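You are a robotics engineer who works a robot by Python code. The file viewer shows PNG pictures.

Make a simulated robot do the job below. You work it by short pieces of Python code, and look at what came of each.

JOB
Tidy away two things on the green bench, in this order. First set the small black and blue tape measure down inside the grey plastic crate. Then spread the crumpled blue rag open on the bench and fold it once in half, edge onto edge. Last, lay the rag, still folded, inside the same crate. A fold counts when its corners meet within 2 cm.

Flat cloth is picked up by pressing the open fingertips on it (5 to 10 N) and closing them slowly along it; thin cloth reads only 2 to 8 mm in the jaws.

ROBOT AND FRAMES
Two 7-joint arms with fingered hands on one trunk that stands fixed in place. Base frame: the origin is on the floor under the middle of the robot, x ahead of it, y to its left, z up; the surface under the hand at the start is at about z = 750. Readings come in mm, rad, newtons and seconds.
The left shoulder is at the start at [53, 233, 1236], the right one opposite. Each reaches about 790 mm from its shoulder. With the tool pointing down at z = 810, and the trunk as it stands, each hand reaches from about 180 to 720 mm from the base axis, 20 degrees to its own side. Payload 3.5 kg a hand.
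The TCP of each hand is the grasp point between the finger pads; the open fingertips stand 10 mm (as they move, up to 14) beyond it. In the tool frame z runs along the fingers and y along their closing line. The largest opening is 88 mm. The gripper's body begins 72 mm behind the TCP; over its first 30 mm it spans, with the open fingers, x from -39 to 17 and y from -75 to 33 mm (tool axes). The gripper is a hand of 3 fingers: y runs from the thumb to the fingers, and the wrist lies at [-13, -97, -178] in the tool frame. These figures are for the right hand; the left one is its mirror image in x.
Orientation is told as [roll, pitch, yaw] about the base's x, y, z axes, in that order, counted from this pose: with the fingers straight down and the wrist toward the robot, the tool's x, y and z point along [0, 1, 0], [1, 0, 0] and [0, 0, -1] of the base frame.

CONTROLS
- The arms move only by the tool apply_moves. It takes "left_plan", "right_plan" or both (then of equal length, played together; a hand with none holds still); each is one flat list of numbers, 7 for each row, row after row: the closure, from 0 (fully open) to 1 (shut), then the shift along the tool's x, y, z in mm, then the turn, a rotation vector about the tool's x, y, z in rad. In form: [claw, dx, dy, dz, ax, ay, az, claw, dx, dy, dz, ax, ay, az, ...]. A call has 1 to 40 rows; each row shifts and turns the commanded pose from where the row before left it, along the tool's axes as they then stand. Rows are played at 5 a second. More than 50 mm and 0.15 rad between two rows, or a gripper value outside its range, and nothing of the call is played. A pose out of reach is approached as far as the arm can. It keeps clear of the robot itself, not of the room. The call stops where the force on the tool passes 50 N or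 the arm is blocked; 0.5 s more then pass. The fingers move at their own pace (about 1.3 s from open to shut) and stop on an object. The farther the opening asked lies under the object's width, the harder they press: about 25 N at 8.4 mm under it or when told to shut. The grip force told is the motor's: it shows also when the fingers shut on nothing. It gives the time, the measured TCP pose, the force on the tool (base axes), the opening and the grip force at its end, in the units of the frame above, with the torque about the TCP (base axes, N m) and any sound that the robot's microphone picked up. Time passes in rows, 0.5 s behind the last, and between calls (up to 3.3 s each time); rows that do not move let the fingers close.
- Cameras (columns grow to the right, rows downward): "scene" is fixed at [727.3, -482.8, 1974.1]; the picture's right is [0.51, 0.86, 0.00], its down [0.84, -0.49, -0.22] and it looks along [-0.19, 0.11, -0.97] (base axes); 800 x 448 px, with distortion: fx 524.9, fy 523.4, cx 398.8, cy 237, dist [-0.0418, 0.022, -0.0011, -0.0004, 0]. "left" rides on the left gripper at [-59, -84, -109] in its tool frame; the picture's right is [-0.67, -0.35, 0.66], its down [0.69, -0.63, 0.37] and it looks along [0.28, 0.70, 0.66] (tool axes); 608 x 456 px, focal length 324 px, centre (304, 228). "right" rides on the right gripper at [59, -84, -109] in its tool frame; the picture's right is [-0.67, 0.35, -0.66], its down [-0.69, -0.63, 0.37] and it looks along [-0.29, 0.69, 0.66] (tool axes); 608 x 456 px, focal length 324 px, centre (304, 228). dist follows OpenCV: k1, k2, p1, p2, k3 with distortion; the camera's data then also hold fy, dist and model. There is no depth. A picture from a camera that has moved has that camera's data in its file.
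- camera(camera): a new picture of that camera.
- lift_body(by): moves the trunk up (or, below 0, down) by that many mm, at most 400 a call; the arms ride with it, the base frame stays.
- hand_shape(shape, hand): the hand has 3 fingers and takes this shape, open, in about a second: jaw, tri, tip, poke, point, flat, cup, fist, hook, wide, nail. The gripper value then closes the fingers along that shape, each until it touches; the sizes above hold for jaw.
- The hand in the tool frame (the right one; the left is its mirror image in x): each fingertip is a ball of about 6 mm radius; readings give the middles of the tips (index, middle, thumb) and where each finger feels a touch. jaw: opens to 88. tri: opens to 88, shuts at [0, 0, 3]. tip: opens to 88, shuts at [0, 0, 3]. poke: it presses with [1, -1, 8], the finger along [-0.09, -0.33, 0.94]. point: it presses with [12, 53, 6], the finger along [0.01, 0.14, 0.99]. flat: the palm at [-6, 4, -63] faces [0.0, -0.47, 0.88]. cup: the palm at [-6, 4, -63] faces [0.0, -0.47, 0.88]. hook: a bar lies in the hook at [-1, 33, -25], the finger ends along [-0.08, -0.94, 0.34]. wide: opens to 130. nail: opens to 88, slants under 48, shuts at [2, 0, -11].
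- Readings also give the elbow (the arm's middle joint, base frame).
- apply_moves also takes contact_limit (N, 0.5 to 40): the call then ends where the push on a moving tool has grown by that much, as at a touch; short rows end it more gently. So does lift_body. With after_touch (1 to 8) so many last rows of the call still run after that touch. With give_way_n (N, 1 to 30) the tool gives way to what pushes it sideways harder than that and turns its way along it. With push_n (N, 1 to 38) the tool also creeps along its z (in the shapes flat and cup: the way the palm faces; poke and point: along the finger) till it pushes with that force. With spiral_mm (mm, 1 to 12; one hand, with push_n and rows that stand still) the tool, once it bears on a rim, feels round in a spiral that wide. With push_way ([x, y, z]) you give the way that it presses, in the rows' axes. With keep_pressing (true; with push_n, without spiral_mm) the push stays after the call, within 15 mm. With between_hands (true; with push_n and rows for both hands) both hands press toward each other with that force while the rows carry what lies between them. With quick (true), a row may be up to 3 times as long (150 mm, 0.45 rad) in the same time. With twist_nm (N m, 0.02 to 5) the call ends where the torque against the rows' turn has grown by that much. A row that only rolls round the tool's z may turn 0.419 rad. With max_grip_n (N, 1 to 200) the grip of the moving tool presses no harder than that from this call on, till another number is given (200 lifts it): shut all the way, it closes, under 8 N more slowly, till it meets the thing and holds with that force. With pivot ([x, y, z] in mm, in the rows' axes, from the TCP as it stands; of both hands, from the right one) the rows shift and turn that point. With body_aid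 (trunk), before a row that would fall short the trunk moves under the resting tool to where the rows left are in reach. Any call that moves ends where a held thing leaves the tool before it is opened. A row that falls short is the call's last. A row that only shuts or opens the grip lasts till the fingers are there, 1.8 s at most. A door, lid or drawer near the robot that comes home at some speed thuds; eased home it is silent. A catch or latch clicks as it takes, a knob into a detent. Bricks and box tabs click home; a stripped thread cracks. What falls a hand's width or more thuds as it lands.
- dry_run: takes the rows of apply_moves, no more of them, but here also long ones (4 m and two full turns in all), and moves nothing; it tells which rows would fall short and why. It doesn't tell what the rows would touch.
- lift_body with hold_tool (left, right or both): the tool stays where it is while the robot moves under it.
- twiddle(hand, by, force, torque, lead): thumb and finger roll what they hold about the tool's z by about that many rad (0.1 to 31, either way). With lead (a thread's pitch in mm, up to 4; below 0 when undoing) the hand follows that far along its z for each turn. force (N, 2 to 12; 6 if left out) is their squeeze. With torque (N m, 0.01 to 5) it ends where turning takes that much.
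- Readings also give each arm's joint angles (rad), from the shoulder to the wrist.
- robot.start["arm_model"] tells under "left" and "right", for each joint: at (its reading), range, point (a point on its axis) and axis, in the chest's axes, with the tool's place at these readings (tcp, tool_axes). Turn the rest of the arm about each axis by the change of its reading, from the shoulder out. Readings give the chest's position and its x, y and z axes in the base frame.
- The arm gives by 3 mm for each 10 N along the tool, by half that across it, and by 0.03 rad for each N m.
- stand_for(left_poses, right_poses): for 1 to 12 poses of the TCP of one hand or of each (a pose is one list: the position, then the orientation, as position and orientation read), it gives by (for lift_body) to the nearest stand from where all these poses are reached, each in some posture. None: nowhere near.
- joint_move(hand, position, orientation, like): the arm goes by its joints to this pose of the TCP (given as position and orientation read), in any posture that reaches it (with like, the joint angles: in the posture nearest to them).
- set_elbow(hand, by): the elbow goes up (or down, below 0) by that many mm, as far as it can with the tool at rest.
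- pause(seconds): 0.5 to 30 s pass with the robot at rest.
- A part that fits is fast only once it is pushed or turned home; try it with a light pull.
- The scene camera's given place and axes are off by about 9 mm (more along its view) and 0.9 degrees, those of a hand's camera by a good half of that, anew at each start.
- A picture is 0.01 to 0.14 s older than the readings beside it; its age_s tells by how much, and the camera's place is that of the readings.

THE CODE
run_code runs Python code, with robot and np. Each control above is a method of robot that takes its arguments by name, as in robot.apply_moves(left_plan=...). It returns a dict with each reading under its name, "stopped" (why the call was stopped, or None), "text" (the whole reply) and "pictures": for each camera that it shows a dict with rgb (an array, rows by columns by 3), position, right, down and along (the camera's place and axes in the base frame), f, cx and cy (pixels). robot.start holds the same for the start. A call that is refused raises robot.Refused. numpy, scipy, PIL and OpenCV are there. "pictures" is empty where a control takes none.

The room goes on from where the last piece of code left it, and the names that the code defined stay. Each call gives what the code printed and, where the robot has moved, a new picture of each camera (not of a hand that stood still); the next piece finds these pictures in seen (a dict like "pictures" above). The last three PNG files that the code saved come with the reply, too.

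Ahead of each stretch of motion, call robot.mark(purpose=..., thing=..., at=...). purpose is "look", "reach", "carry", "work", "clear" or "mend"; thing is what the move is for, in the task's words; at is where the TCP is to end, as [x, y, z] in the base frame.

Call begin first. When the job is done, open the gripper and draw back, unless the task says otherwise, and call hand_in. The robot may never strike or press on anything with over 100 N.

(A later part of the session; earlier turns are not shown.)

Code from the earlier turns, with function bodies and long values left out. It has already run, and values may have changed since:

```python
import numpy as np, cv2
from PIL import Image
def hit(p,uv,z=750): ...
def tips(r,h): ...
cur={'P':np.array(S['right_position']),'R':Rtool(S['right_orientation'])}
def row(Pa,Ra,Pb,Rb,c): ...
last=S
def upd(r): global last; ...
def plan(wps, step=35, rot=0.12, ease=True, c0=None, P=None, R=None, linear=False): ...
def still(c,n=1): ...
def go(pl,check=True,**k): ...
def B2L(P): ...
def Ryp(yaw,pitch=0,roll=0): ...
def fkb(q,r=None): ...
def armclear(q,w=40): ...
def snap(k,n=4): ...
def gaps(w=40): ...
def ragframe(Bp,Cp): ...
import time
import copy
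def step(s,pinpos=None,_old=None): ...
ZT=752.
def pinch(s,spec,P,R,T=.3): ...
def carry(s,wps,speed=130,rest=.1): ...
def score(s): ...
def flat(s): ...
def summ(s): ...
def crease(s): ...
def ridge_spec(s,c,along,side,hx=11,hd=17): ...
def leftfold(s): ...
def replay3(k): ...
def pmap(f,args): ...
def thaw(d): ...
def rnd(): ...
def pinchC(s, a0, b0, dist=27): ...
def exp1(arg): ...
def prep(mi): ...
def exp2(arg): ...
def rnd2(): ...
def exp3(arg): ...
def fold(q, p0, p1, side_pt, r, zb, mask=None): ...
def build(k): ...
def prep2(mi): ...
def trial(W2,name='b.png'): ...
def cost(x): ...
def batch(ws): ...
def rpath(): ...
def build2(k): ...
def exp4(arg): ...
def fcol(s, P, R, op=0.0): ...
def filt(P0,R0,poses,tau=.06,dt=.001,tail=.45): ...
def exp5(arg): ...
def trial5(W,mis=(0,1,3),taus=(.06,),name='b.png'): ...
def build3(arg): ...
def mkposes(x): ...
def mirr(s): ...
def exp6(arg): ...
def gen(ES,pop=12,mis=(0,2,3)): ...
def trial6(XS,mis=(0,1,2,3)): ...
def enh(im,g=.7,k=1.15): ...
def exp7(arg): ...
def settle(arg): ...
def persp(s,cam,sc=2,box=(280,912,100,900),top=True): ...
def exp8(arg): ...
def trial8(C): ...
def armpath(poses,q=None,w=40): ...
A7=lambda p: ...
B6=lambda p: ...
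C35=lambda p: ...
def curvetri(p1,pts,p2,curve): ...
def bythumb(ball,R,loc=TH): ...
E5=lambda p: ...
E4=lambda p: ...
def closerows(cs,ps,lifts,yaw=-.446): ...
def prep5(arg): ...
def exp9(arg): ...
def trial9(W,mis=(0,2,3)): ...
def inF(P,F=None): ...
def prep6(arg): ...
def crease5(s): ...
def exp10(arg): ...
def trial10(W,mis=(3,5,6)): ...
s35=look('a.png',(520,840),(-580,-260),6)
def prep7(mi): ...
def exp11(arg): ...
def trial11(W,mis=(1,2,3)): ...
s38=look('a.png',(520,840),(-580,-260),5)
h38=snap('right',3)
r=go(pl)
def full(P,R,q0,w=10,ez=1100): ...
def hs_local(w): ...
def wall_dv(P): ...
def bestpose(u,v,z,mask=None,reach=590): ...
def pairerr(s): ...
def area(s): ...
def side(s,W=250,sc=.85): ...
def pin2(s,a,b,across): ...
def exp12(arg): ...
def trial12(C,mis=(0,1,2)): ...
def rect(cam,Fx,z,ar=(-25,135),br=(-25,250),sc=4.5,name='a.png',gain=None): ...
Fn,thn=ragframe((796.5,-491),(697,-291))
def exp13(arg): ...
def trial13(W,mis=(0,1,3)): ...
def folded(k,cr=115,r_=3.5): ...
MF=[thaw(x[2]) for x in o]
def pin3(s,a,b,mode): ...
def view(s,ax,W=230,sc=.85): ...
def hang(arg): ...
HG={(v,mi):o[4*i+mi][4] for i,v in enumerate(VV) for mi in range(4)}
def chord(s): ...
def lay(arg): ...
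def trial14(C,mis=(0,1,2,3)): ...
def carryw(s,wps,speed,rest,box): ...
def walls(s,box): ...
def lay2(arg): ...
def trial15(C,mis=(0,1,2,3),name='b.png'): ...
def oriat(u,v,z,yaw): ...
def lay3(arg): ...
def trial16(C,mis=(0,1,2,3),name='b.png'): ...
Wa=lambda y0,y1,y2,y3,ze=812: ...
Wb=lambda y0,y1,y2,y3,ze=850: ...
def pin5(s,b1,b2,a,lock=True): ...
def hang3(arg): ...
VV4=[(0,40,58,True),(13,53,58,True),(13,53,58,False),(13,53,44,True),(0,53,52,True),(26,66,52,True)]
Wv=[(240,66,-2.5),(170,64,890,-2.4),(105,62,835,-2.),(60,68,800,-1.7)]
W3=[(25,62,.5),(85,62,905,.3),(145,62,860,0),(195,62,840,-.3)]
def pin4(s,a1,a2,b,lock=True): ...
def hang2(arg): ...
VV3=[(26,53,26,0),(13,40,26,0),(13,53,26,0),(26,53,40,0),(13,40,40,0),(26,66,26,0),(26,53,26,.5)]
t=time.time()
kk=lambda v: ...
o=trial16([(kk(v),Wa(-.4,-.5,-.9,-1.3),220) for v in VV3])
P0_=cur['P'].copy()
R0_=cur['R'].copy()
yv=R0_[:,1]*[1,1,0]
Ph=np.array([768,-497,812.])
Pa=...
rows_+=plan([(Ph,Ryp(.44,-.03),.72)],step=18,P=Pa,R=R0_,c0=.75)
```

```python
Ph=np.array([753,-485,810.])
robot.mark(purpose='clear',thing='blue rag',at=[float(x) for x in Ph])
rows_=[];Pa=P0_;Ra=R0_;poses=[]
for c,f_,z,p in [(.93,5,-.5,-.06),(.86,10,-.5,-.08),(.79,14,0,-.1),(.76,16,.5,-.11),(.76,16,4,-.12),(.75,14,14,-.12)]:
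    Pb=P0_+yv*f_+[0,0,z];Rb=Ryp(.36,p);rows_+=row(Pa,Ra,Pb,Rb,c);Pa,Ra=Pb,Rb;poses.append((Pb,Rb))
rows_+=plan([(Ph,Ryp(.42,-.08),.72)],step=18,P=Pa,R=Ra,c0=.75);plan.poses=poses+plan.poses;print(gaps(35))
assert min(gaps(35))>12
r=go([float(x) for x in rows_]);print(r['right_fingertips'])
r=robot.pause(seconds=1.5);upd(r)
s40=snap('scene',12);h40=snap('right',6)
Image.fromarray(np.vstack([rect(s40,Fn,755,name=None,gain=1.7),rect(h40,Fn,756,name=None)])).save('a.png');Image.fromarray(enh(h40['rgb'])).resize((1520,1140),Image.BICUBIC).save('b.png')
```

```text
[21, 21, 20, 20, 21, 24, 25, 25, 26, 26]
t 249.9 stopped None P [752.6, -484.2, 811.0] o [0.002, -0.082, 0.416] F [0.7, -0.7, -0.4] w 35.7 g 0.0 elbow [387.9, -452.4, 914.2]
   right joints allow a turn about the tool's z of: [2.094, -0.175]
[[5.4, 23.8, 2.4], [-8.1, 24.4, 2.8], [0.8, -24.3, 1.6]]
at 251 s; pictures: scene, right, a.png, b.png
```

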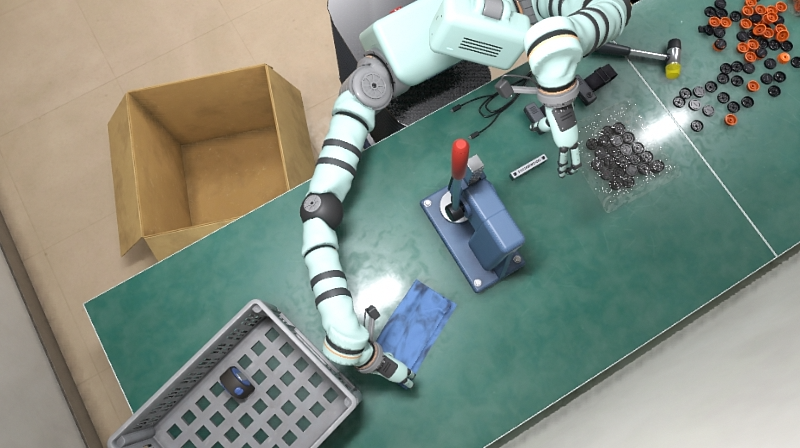

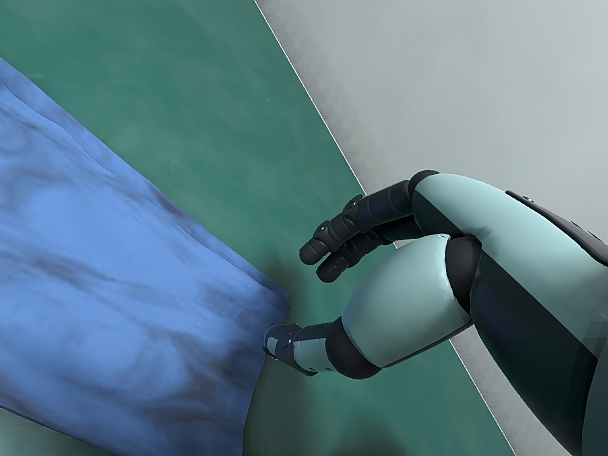

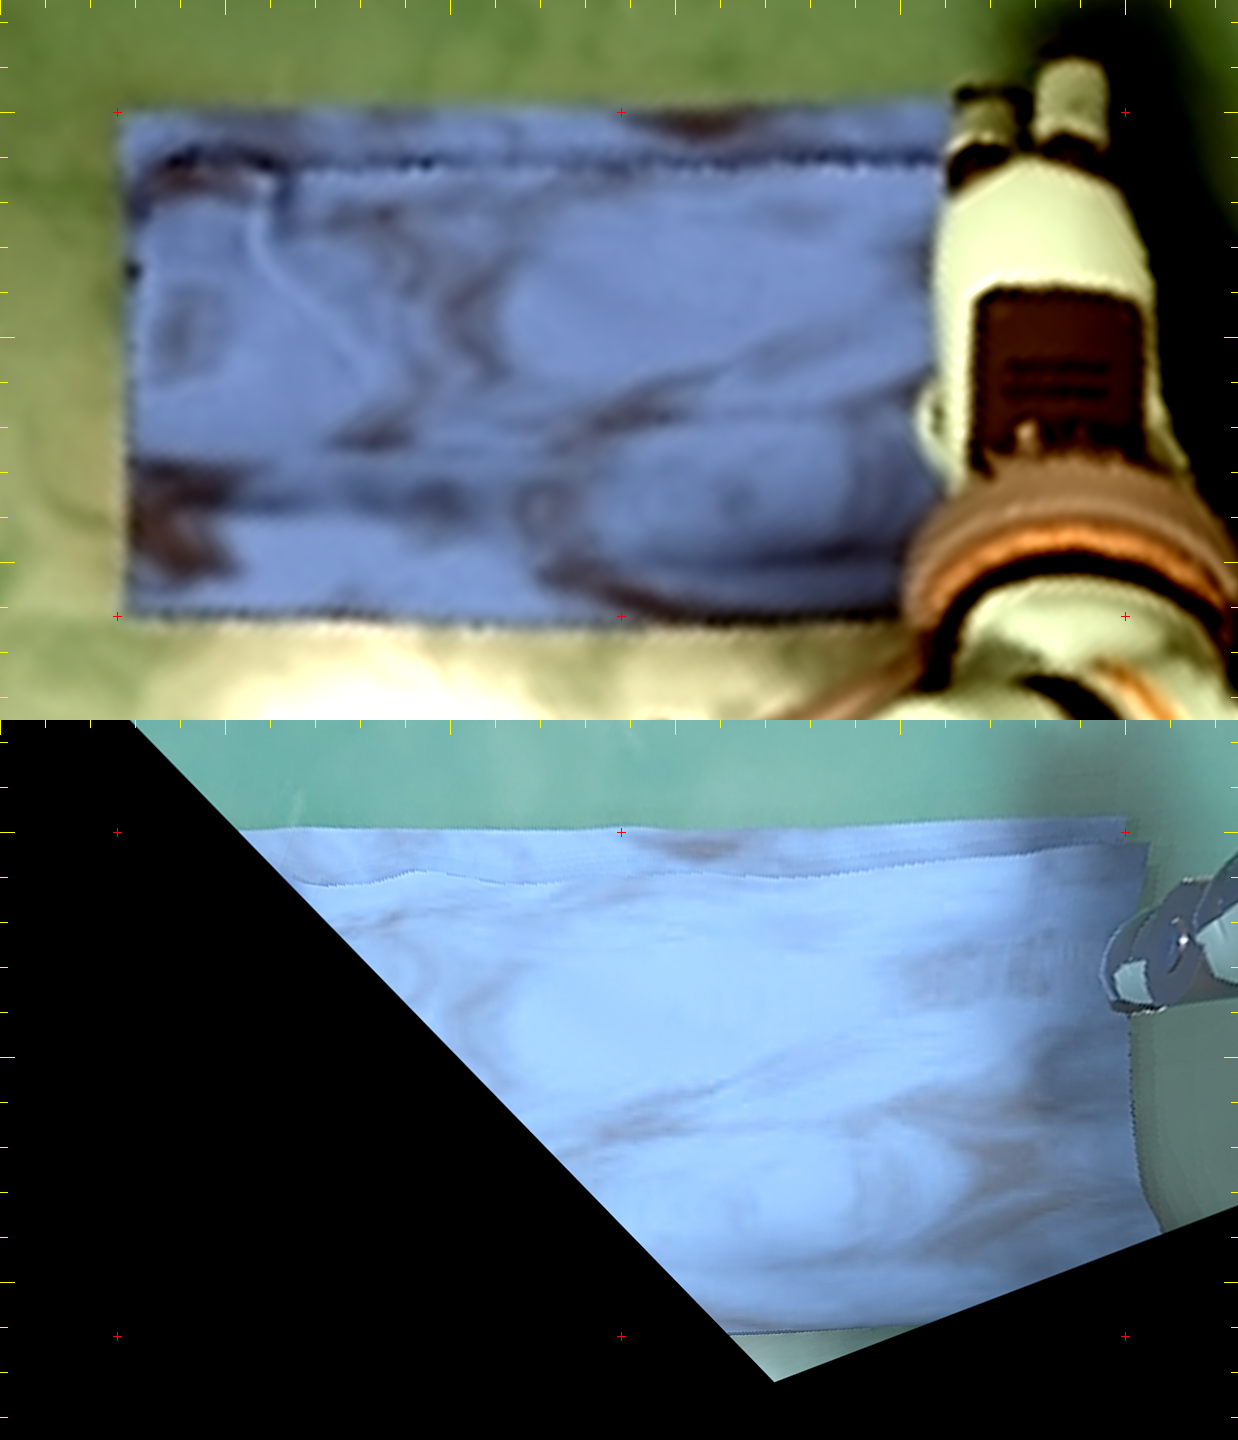

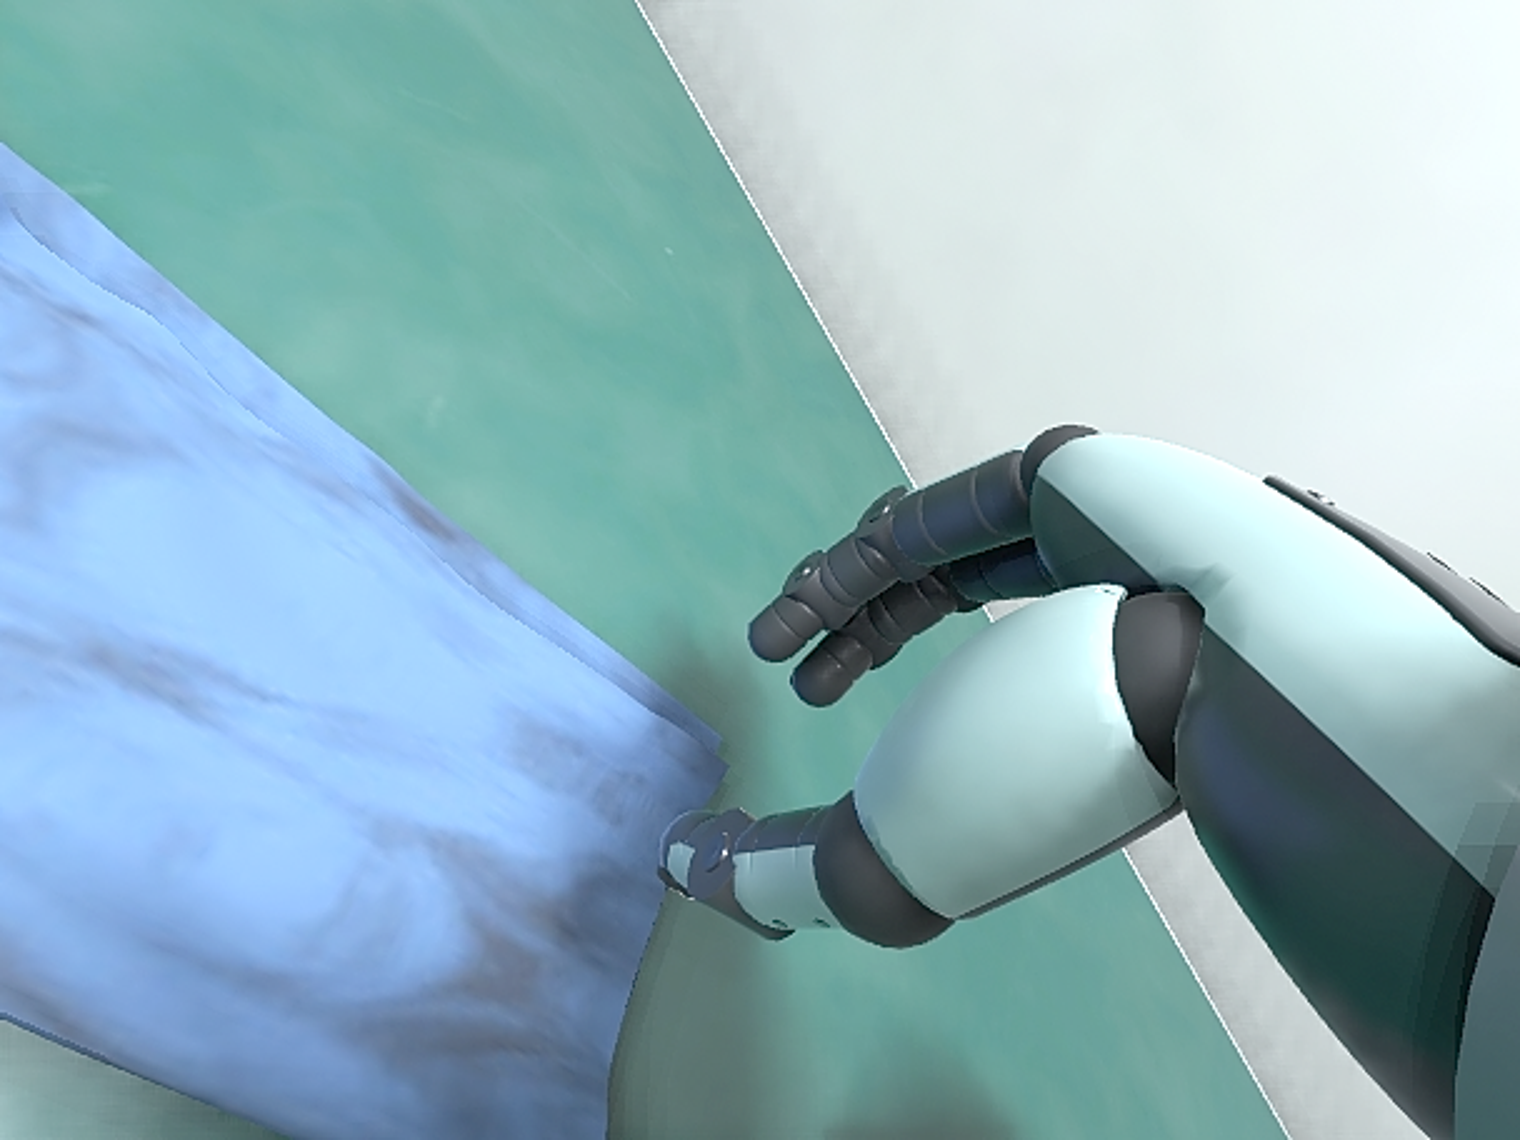

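```python
F38,_=ragframe((778,-499),(699,-289))
Image.fromarray(enh(h38['rgb'][30:150,0:150],.9,1.35)).resize((1200,960),Image.BICUBIC).save('a.png')
Image.fromarray(np.hstack([rect(s38,F38,755,ar=(-15,60),br=(170,240),sc=9,name=None,gain=1.7),rect(s40,Fn,755,ar=(-15,60),br=(170,240),sc=9,name=None,gain=1.7)])).save('b.png')
for nm,p in (('D',(161,138)),('C',(176,138))): print(nm,[inF(hit(h38,np.array(p)/2.5-.5,z),F38).tolist() for z in (753,756,759,762,765,768)])
for nm,p in (('A',(727,767)),('B',(722,738))): print(nm,[inF(hit(h40,np.array(p)/2.5-.5,z),Fn).tolist() for z in (753,756,759,762,765,768)])
```

```text
D [[-3.3, 227.7, 753.0], [-0.7, 225.3, 756.0], [1.9, 223.0, 759.0], [4.4, 220.6, 762.0], [7.0, 218.3, 765.0], [9.5, 215.9, 768.0]]
C [[-6.6, 227.4, 753.0], [-4.0, 225.0, 756.0], [-1.4, 222.7, 759.0], [1.2, 220.3, 762.0], [3.9, 218.0, 765.0], [6.5, 215.7, 768.0]]
A [[0.6, -6.6, 753.0], [2.9, -4.7, 756.0], [5.2, -2.9, 759.0], [7.5, -1.1, 762.0], [9.8, 0.8, 765.0], [12.2, 2.6, 768.0]]
B [[-6.0, -1.8, 753.0], [-3.5, -0.0, 756.0], [-1.1, 1.7, 759.0], [1.4, 3.4, 762.0], [3.8, 5.2, 765.0], [6.2, 6.9, 768.0]]
at 251 s; pictures: a.png, b.png
```

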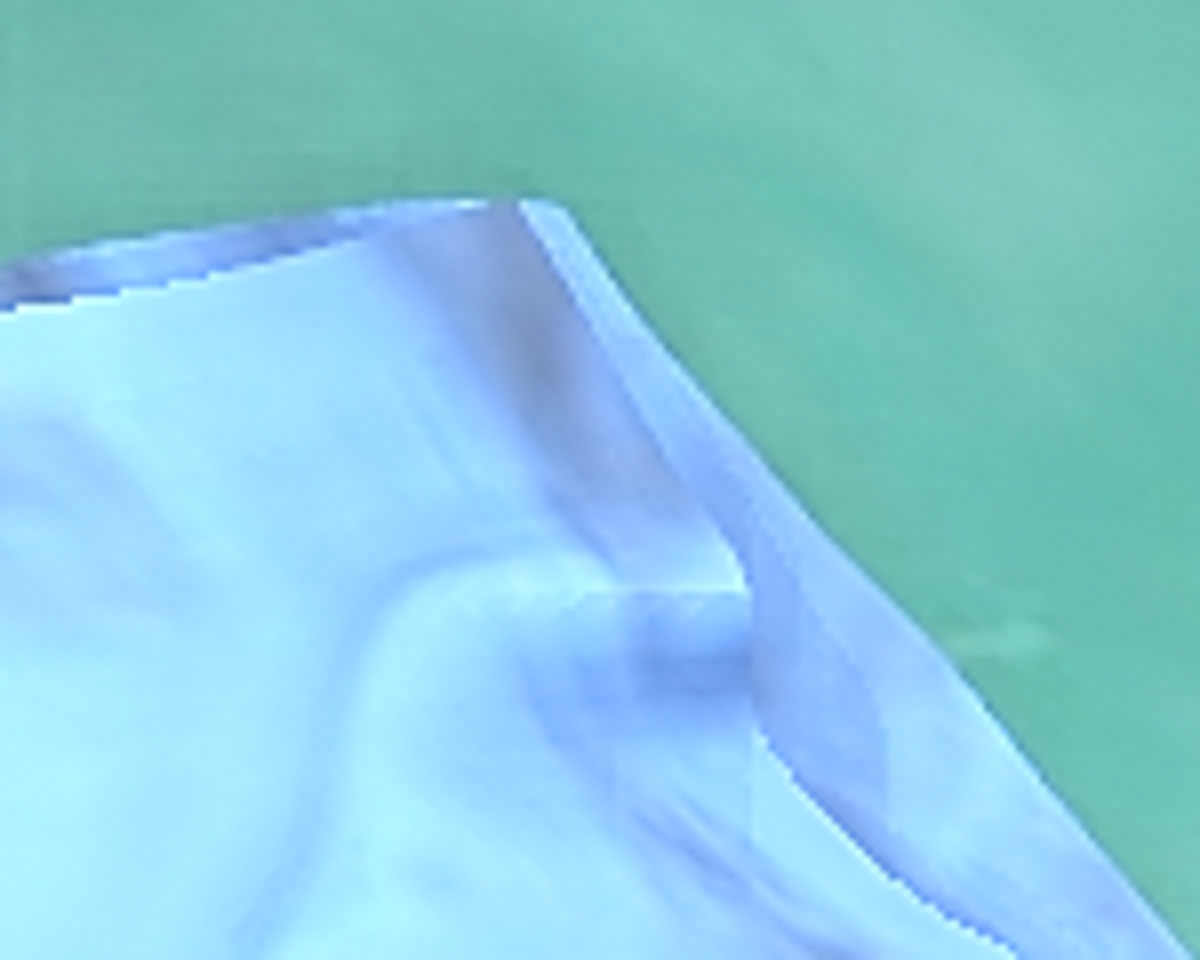

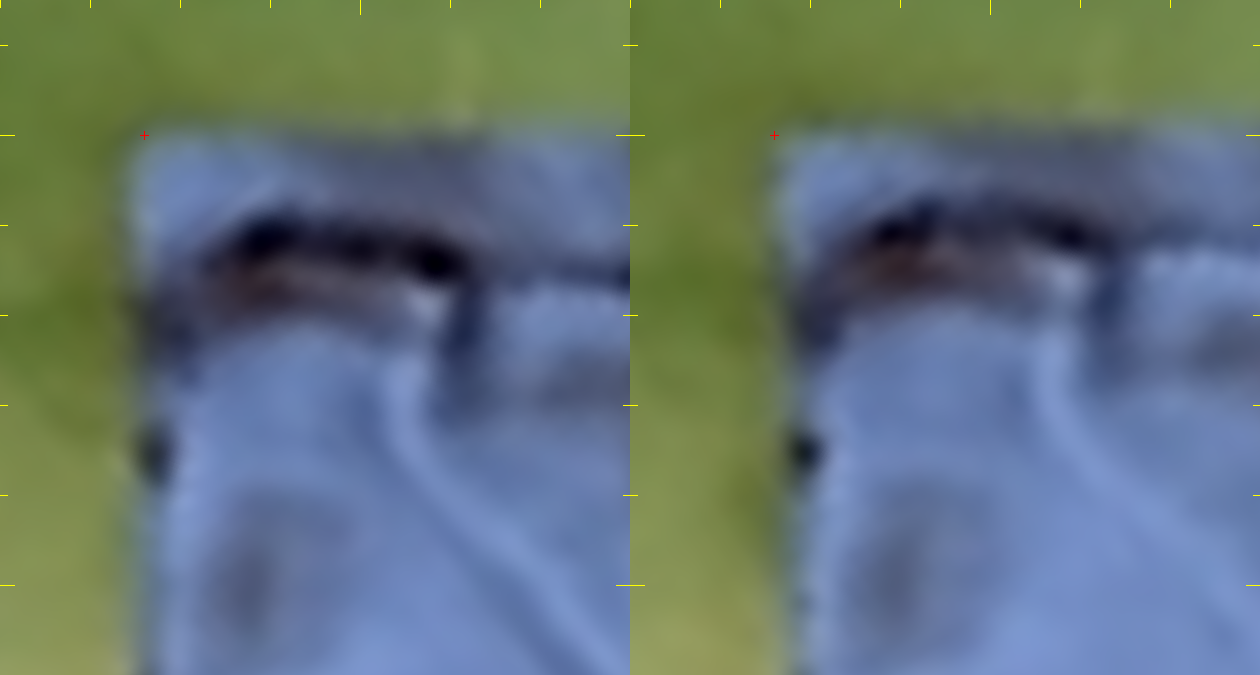

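```python
Fn,thn=ragframe((799.3,-489.7),(697,-292));print(thn)
Rg=Ryp(.45,.015);Pg=Fn(45,15,777);plan.poses=[(Fn(45,15,761),Rg)];print(Pg,gaps(35))
robot.mark(purpose='work',thing='blue rag',at=[float(x) for x in Fn(45,15,762)])
r=go(plan([(Pg,Rg,.72)],step=16))
r=go(plan([(Fn(45,15,757.5),Rg,.72)],step=3,ease=False),contact_limit=4);print(tips(r,'right'),[inF(p,Fn).tolist() for p in tips(r,'right')],r['right_moment'])
h41=snap('right',3);Image.fromarray(enh(h41['rgb'][180:420,200:440],.6,1.15)).resize((1200,1200),Image.BICUBIC).save('b.png')
```

```text
0.4775104942354587
[ 752.4 -497.1  777. ] [8]
t 252.7 stopped None P [754.1, -498.7, 775.9] o [0.0, 0.016, 0.456] F [-0.2, 0.0, 0.3] w 35.7 g 0.0 elbow [415.6, -424.8, 914.0]
   right joints allow a turn about the tool's z of: [1.92, 0.0]
t 254.5 stopped None P [750.8, -495.2, 762.6] o [-0.002, 0.016, 0.446] F [0.0, 0.0, 2.0] w 35.6 g 0.0 elbow [405.2, -435.5, 902.2]
   right joints allow a turn about the tool's z of: [2.094, 0.0]
[[ 769.9 -480.1  759.8]
 [ 776.3 -492.   759.4]
 [ 728.5 -505.   761.4]] [[21.7, 22.0, 759.8], [21.5, 8.5, 759.4], [69.9, 19.0, 761.4]] [0.04, -0.07, 0.0]
at 254 s; pictures: scene, right, b.png
```

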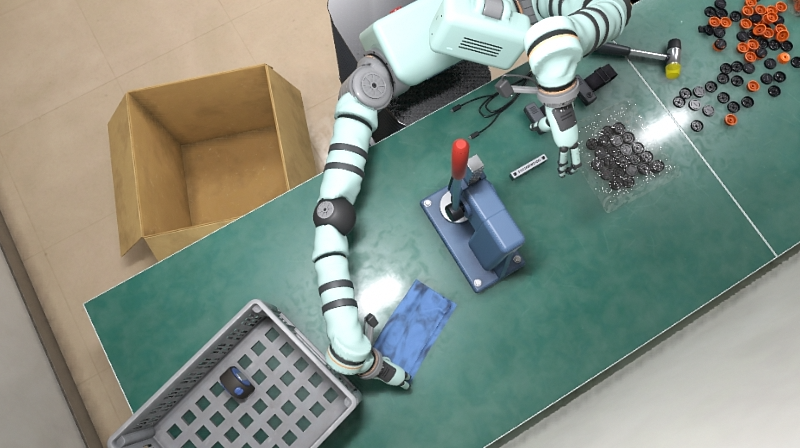

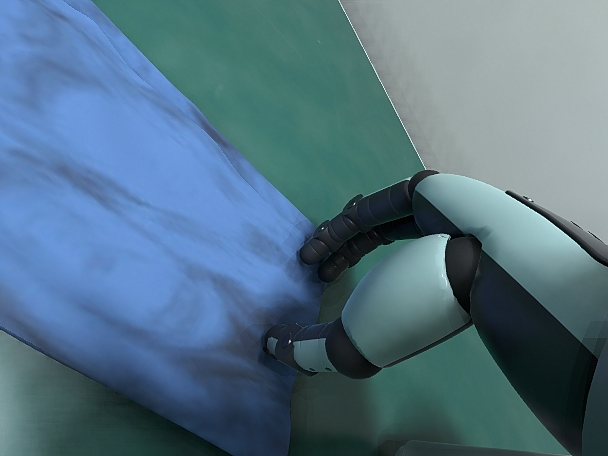

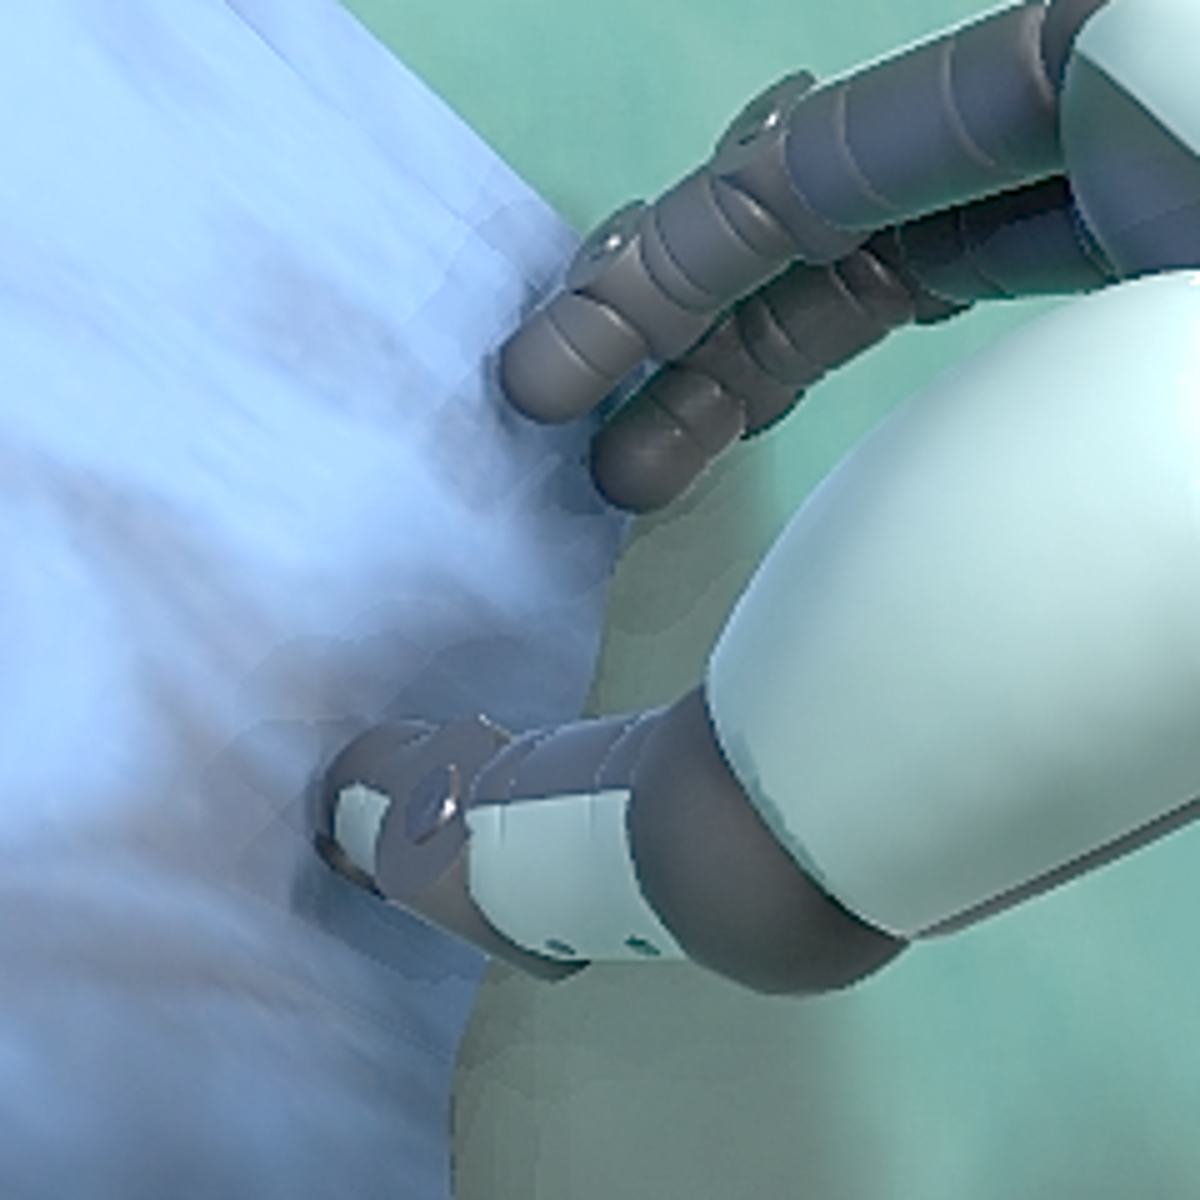

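```python
print(last['text'])
q=np.array(last['right_joint angles']);c,i,d=armclear(q);print(c,i,d.round());_,_,pts=fkb(q);print([B2L(p).round().tolist() for p in pts[3:]])
s41=snap('scene',6)
Image.fromarray(np.hstack([np.array(Image.fromarray(s['rgb'].astype('uint8')[280:430,270:430]).resize((800,750),Image.BICUBIC)) for s in (s40,s41)])).save('a.png')
d_=np.abs(s41['rgb'].astype(float)-s35['rgb'].astype(float)).mean(2)[280:448,80:400];Image.fromarray(np.clip(d_*5,0,255).astype('uint8')).resize((1280,672)).save('b.png')
```

```text
time: 254.5
left_position: [556.9, -55.5, 1107.9]
left_orientation: [0.003, 0.002, -0.001]
left_ft_force: [0.3, 0.3, 0.0]
left_moment: [0.03, -0.01, -0.05]
left_width: 87.6
left_grasp_force: 0.1
left_shape: jaw
left_fingertips: [[-4.3, 49.4, 2.2], [9.1, 50.4, 3.4], [0.3, -49.9, 0.6]]
left_joint angles: [2.868, 0.541, -1.225, 1.016, 2.454, -2.377, 1.974]
left_elbow: [379.5, 190.0, 1129.2]
right_position: [750.8, -495.2, 762.6]
right_orientation: [-0.002, 0.016, 0.446]
right_ft_force: [0.0, 0.0, 2.0]
right_moment: [0.04, -0.07, 0.0]
right_width: 35.6
right_grasp_force: 0.0
right_shape: wide
right_fingertips: [[5.4, 23.8, 2.4], [-8.1, 24.4, 2.8], [0.8, -24.3, 1.6]]
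right_joint angles: [1.735, 1.229, -0.764, 0.559, 2.136, -1.531, -0.319]
right_elbow: [405.2, -435.5, 902.2]
right joints allow a turn about the tool's z of: [2.094, 0.0]
trunk travel left (down, up): [-12.0, 442.0]
chest position: [122.5, -0.4, 900.1]
chest axes: [[0.8703, 0.0008, -0.4925], [0.0, 1.0, 0.0016], [0.4925, -0.0013, 0.8703]]
16.172951331754312 0 [ 16.  22.  27.  35.  41.  53. 105.  93.  58.  66.  70.  75.  78.  74.
  31.  40.  49.  59.  69.  79.  89.  99. 109. 120. 130. 140. 150. 177.]
[[-28.0, -261.0, 902.0], [34.0, -189.0, 910.0], [196.0, -86.0, 946.0], [228.0, -92.0, 901.0]]
at 254 s; pictures: a.png, b.png
```

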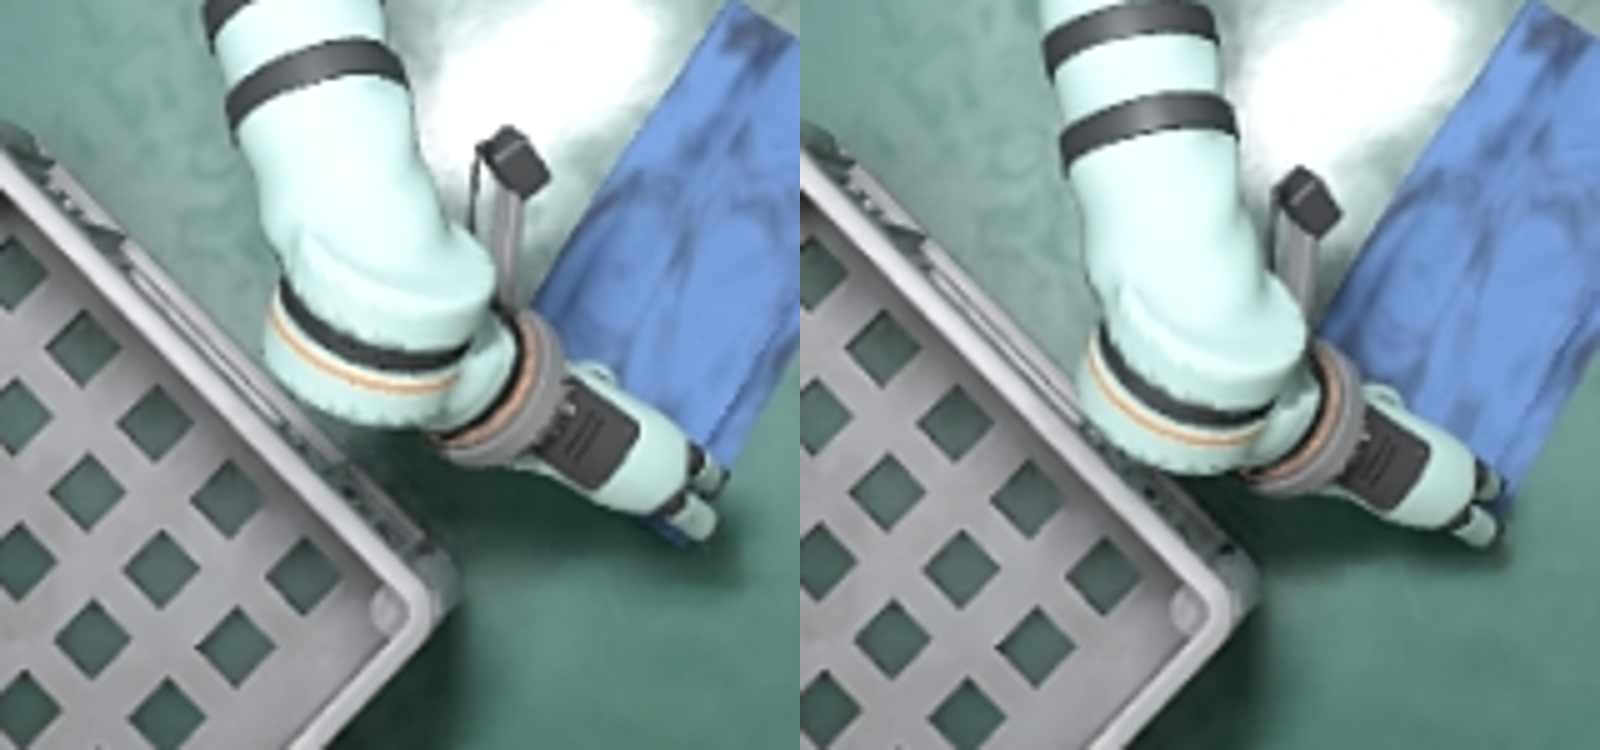

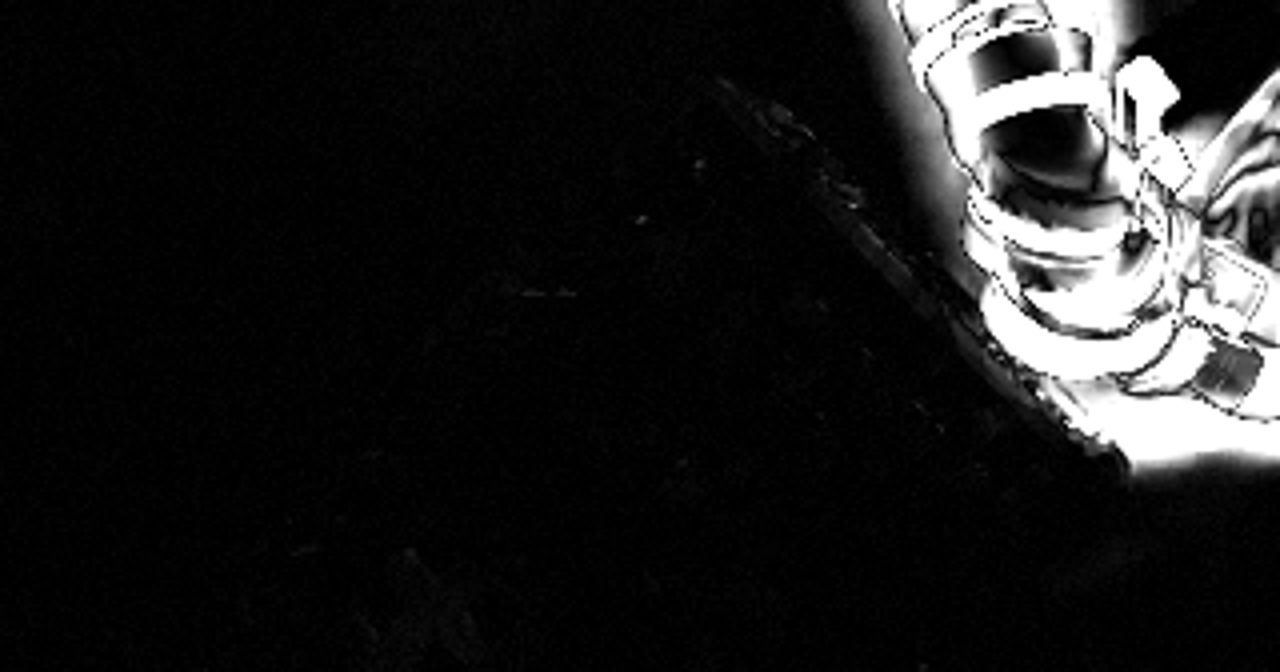

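```python
r=go(still(.72,5),check=False,push_n=5);print(tips(r,'right'),r['right_fingertips'])
Ph=Fn(46,28,800);robot.mark(purpose='clear',thing='blue rag',at=[float(x) for x in Ph])
r=go(plan([(cur['P']+[0,0,12],Ryp(.44,0),.72),(Ph,Ryp(.42,-.06),.72)],step=14))
h42=snap('right',6);s42=snap('scene',8)
Image.fromarray(np.vstack([rect(h40,Fn,756,ar=(-15,70),br=(-20,130),sc=7,name=None),rect(h42,Fn,756,ar=(-15,70),br=(-20,130),sc=7,name=None)])).save('a.png')
Image.fromarray(enh(h42['rgb'][180:420,150:390],.7,1.2)).resize((1200,1200),Image.BICUBIC).save('b.png');print(h40['position'],h42['position'])
```

```text
t 255.8 stopped None P [750.8, -495.4, 761.8] o [-0.003, 0.013, 0.446] F [-0.3, -0.8, 5.6] w 34.8 g 0.1 elbow [403.7, -434.5, 901.2]
   right joints allow a turn about the tool's z of: [2.094, 0.0]
[[ 769.7 -479.9  757.7]
 [ 776.3 -492.2  758.7]
 [ 728.5 -505.2  760.5]] [[5.8, 23.8, 3.8], [-8.1, 24.4, 2.8], [0.8, -24.3, 1.6]]
t 257.1 stopped None P [743.7, -485.6, 797.0] o [0.001, -0.058, 0.422] F [-0.2, 0.3, 0.2] w 35.2 g 0.0 elbow [376.1, -462.2, 903.4]
   right joints allow a turn about the tool's z of: [2.094, -0.175]
[ 642.5 -464.6  915.1] [ 637.6 -466.6  902.9]
at 257 s; pictures: scene, right, a.png, b.png
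```

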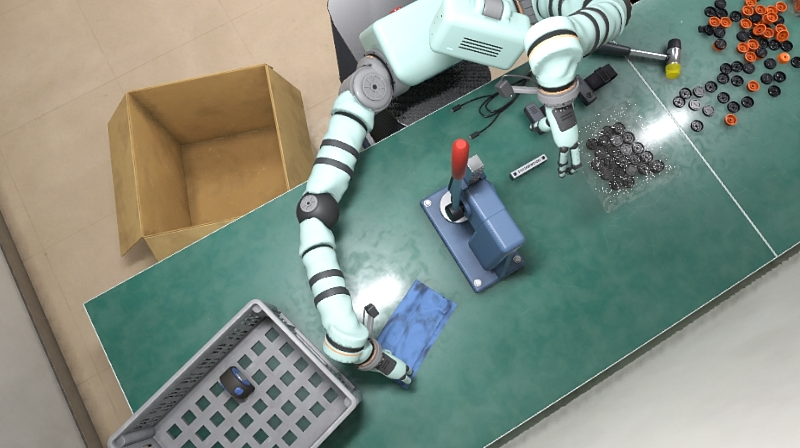

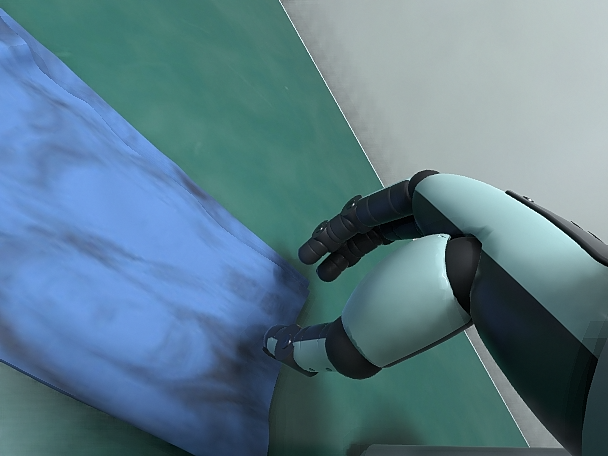

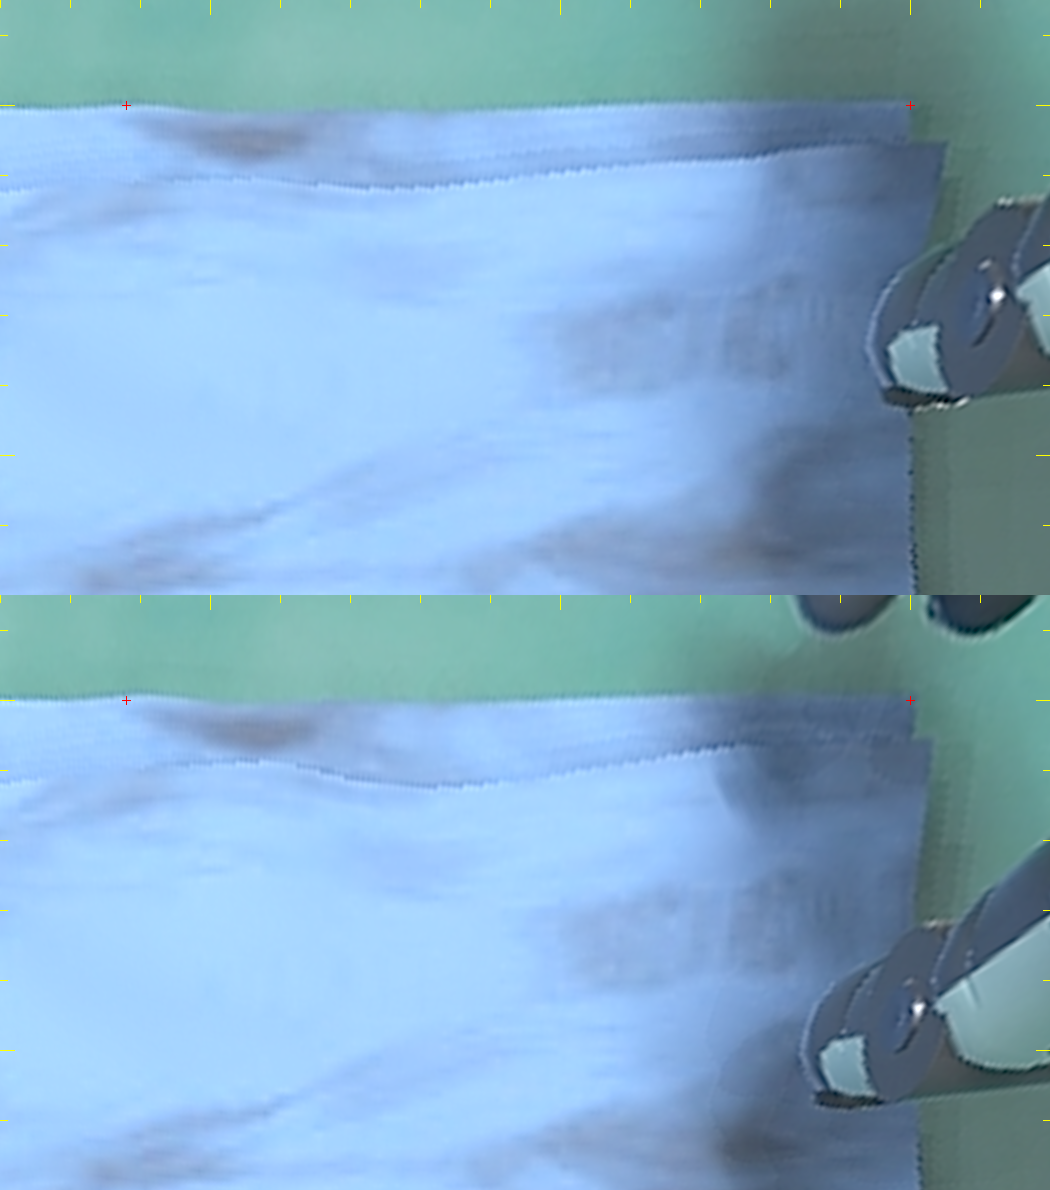

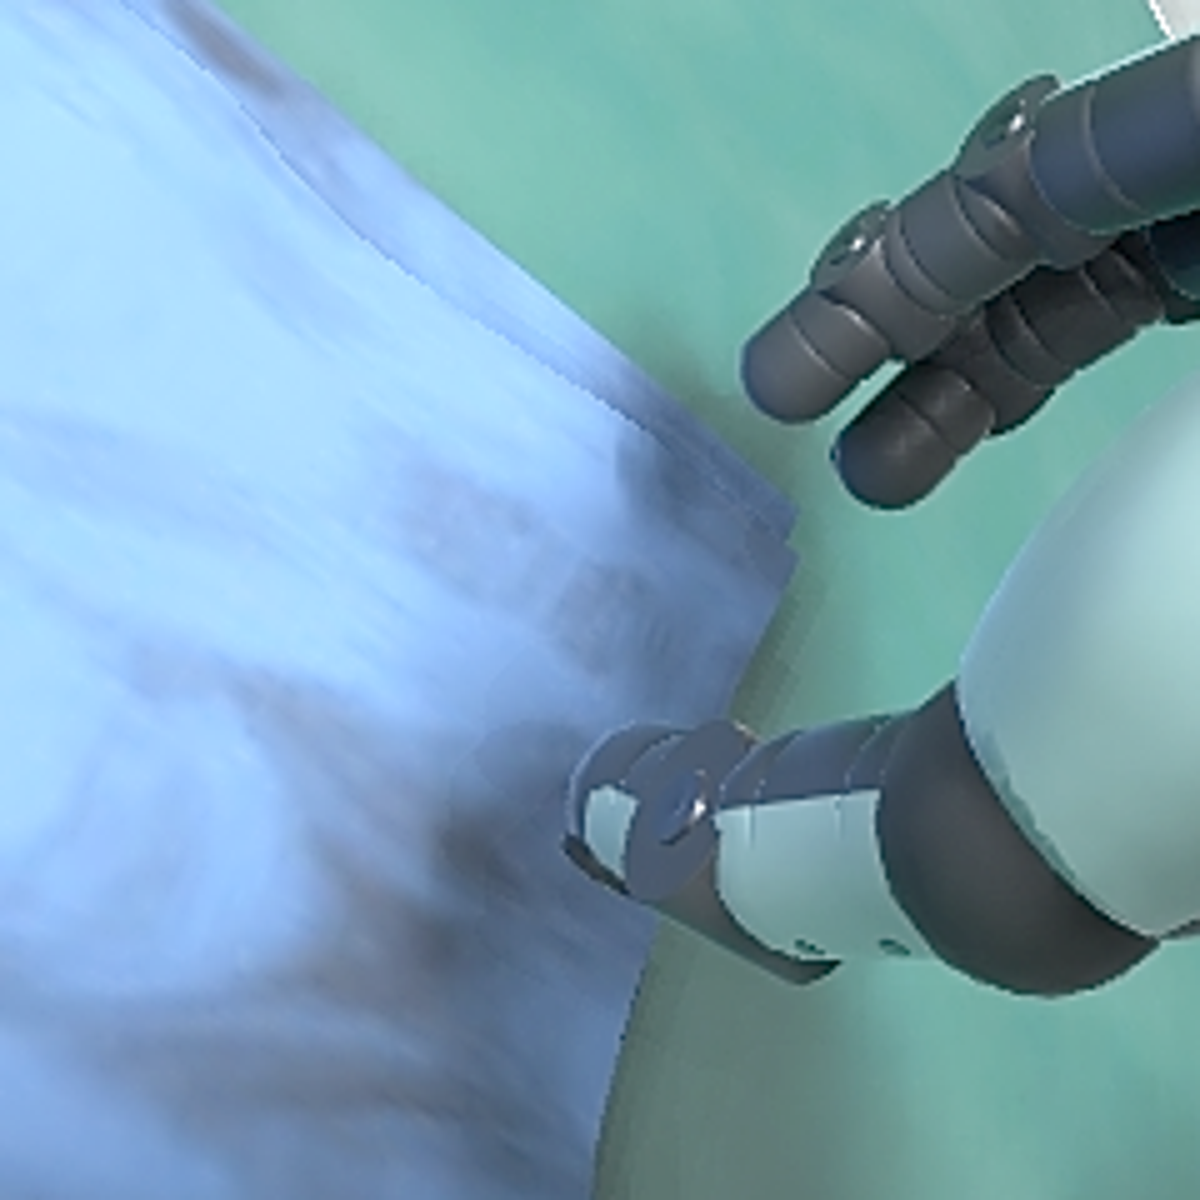

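```python
im=np.vstack([rect(h41,Fn,756,ar=(-15,40),br=(-20,130),sc=8,name=None),rect(s42,Fn,755,ar=(-15,40),br=(-20,130),sc=8,name=None,gain=1.7)]).astype(float)
im[:440]=np.clip((im[:440]-[90,130,180])*3,0,255);Image.fromarray(im.astype('uint8')).save('a.png')
G5=lambda p:np.array(p)/5+[149.5,179.5]
for nm,p in (('A',(799,551)),('B',(798,512))): print(nm,[inF(hit(h42,G5(p),z),Fn).tolist() for z in (756,759,762,765,768)])
print(inF(h41['position'],Fn),inF(h42['position'],Fn))
```

```text
A [[4.9, -2.8, 756.0], [7.5, -0.8, 759.0], [10.1, 1.2, 762.0], [12.7, 3.2, 765.0], [15.3, 5.2, 768.0]]
B [[-0.2, -0.6, 756.0], [2.5, 1.4, 759.0], [5.2, 3.3, 762.0], [8.0, 5.2, 765.0], [10.7, 7.2, 768.0]]
[125.2  80.1 873.9] [133.   94.8 902.9]
at 257 s; pictures: a.png
```

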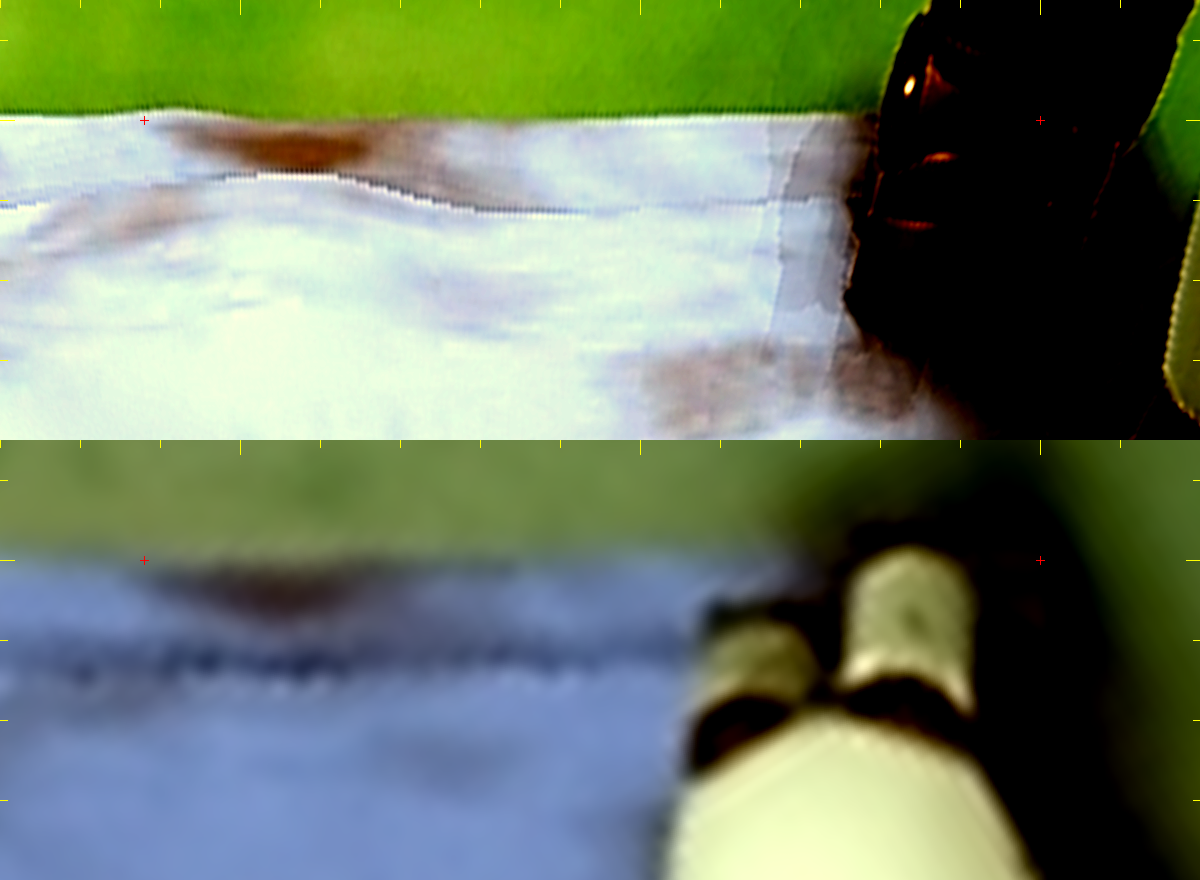

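```python
Rg=Ryp(.47,.05);Pg=Fn(43,186,782)
robot.mark(purpose='work',thing='blue rag',at=[float(x) for x in Fn(43,186,763)])
pl=plan([(Fn(44,150,797),Ryp(.46,.03),.72),(Pg,Rg,.72)],step=38);print(gaps(35));r=go(pl)
h43=snap('right',5);s43=snap('scene',4)
Image.fromarray(enh(h43['rgb'][150:400,140:390],.7,1.2)).resize((1250,1250),Image.BICUBIC).save('b.png')
rect(h43,Fn,760,ar=(-15,70),br=(150,245),sc=10,name='a.png');print([inF(p,Fn).tolist() for p in tips(r,'right')],inF(h43['position'],Fn))
```

```text
[44, 76, 107, 109, 82, 72]
t 258.8 stopped None P [676.1, -342.7, 782.0] o [-0.003, 0.051, 0.465] F [0.0, 0.4, 0.2] w 35.2 g 0.1 elbow [332.0, -494.5, 918.8]
   right joints allow a turn about the tool's z of: [1.92, -1.222]
[[17.8, 191.9, 776.7], [15.9, 177.9, 777.0], [66.2, 188.3, 781.6]] [118.9 250.2 896.8]
at 259 s; pictures: scene, right, b.png, a.png
```

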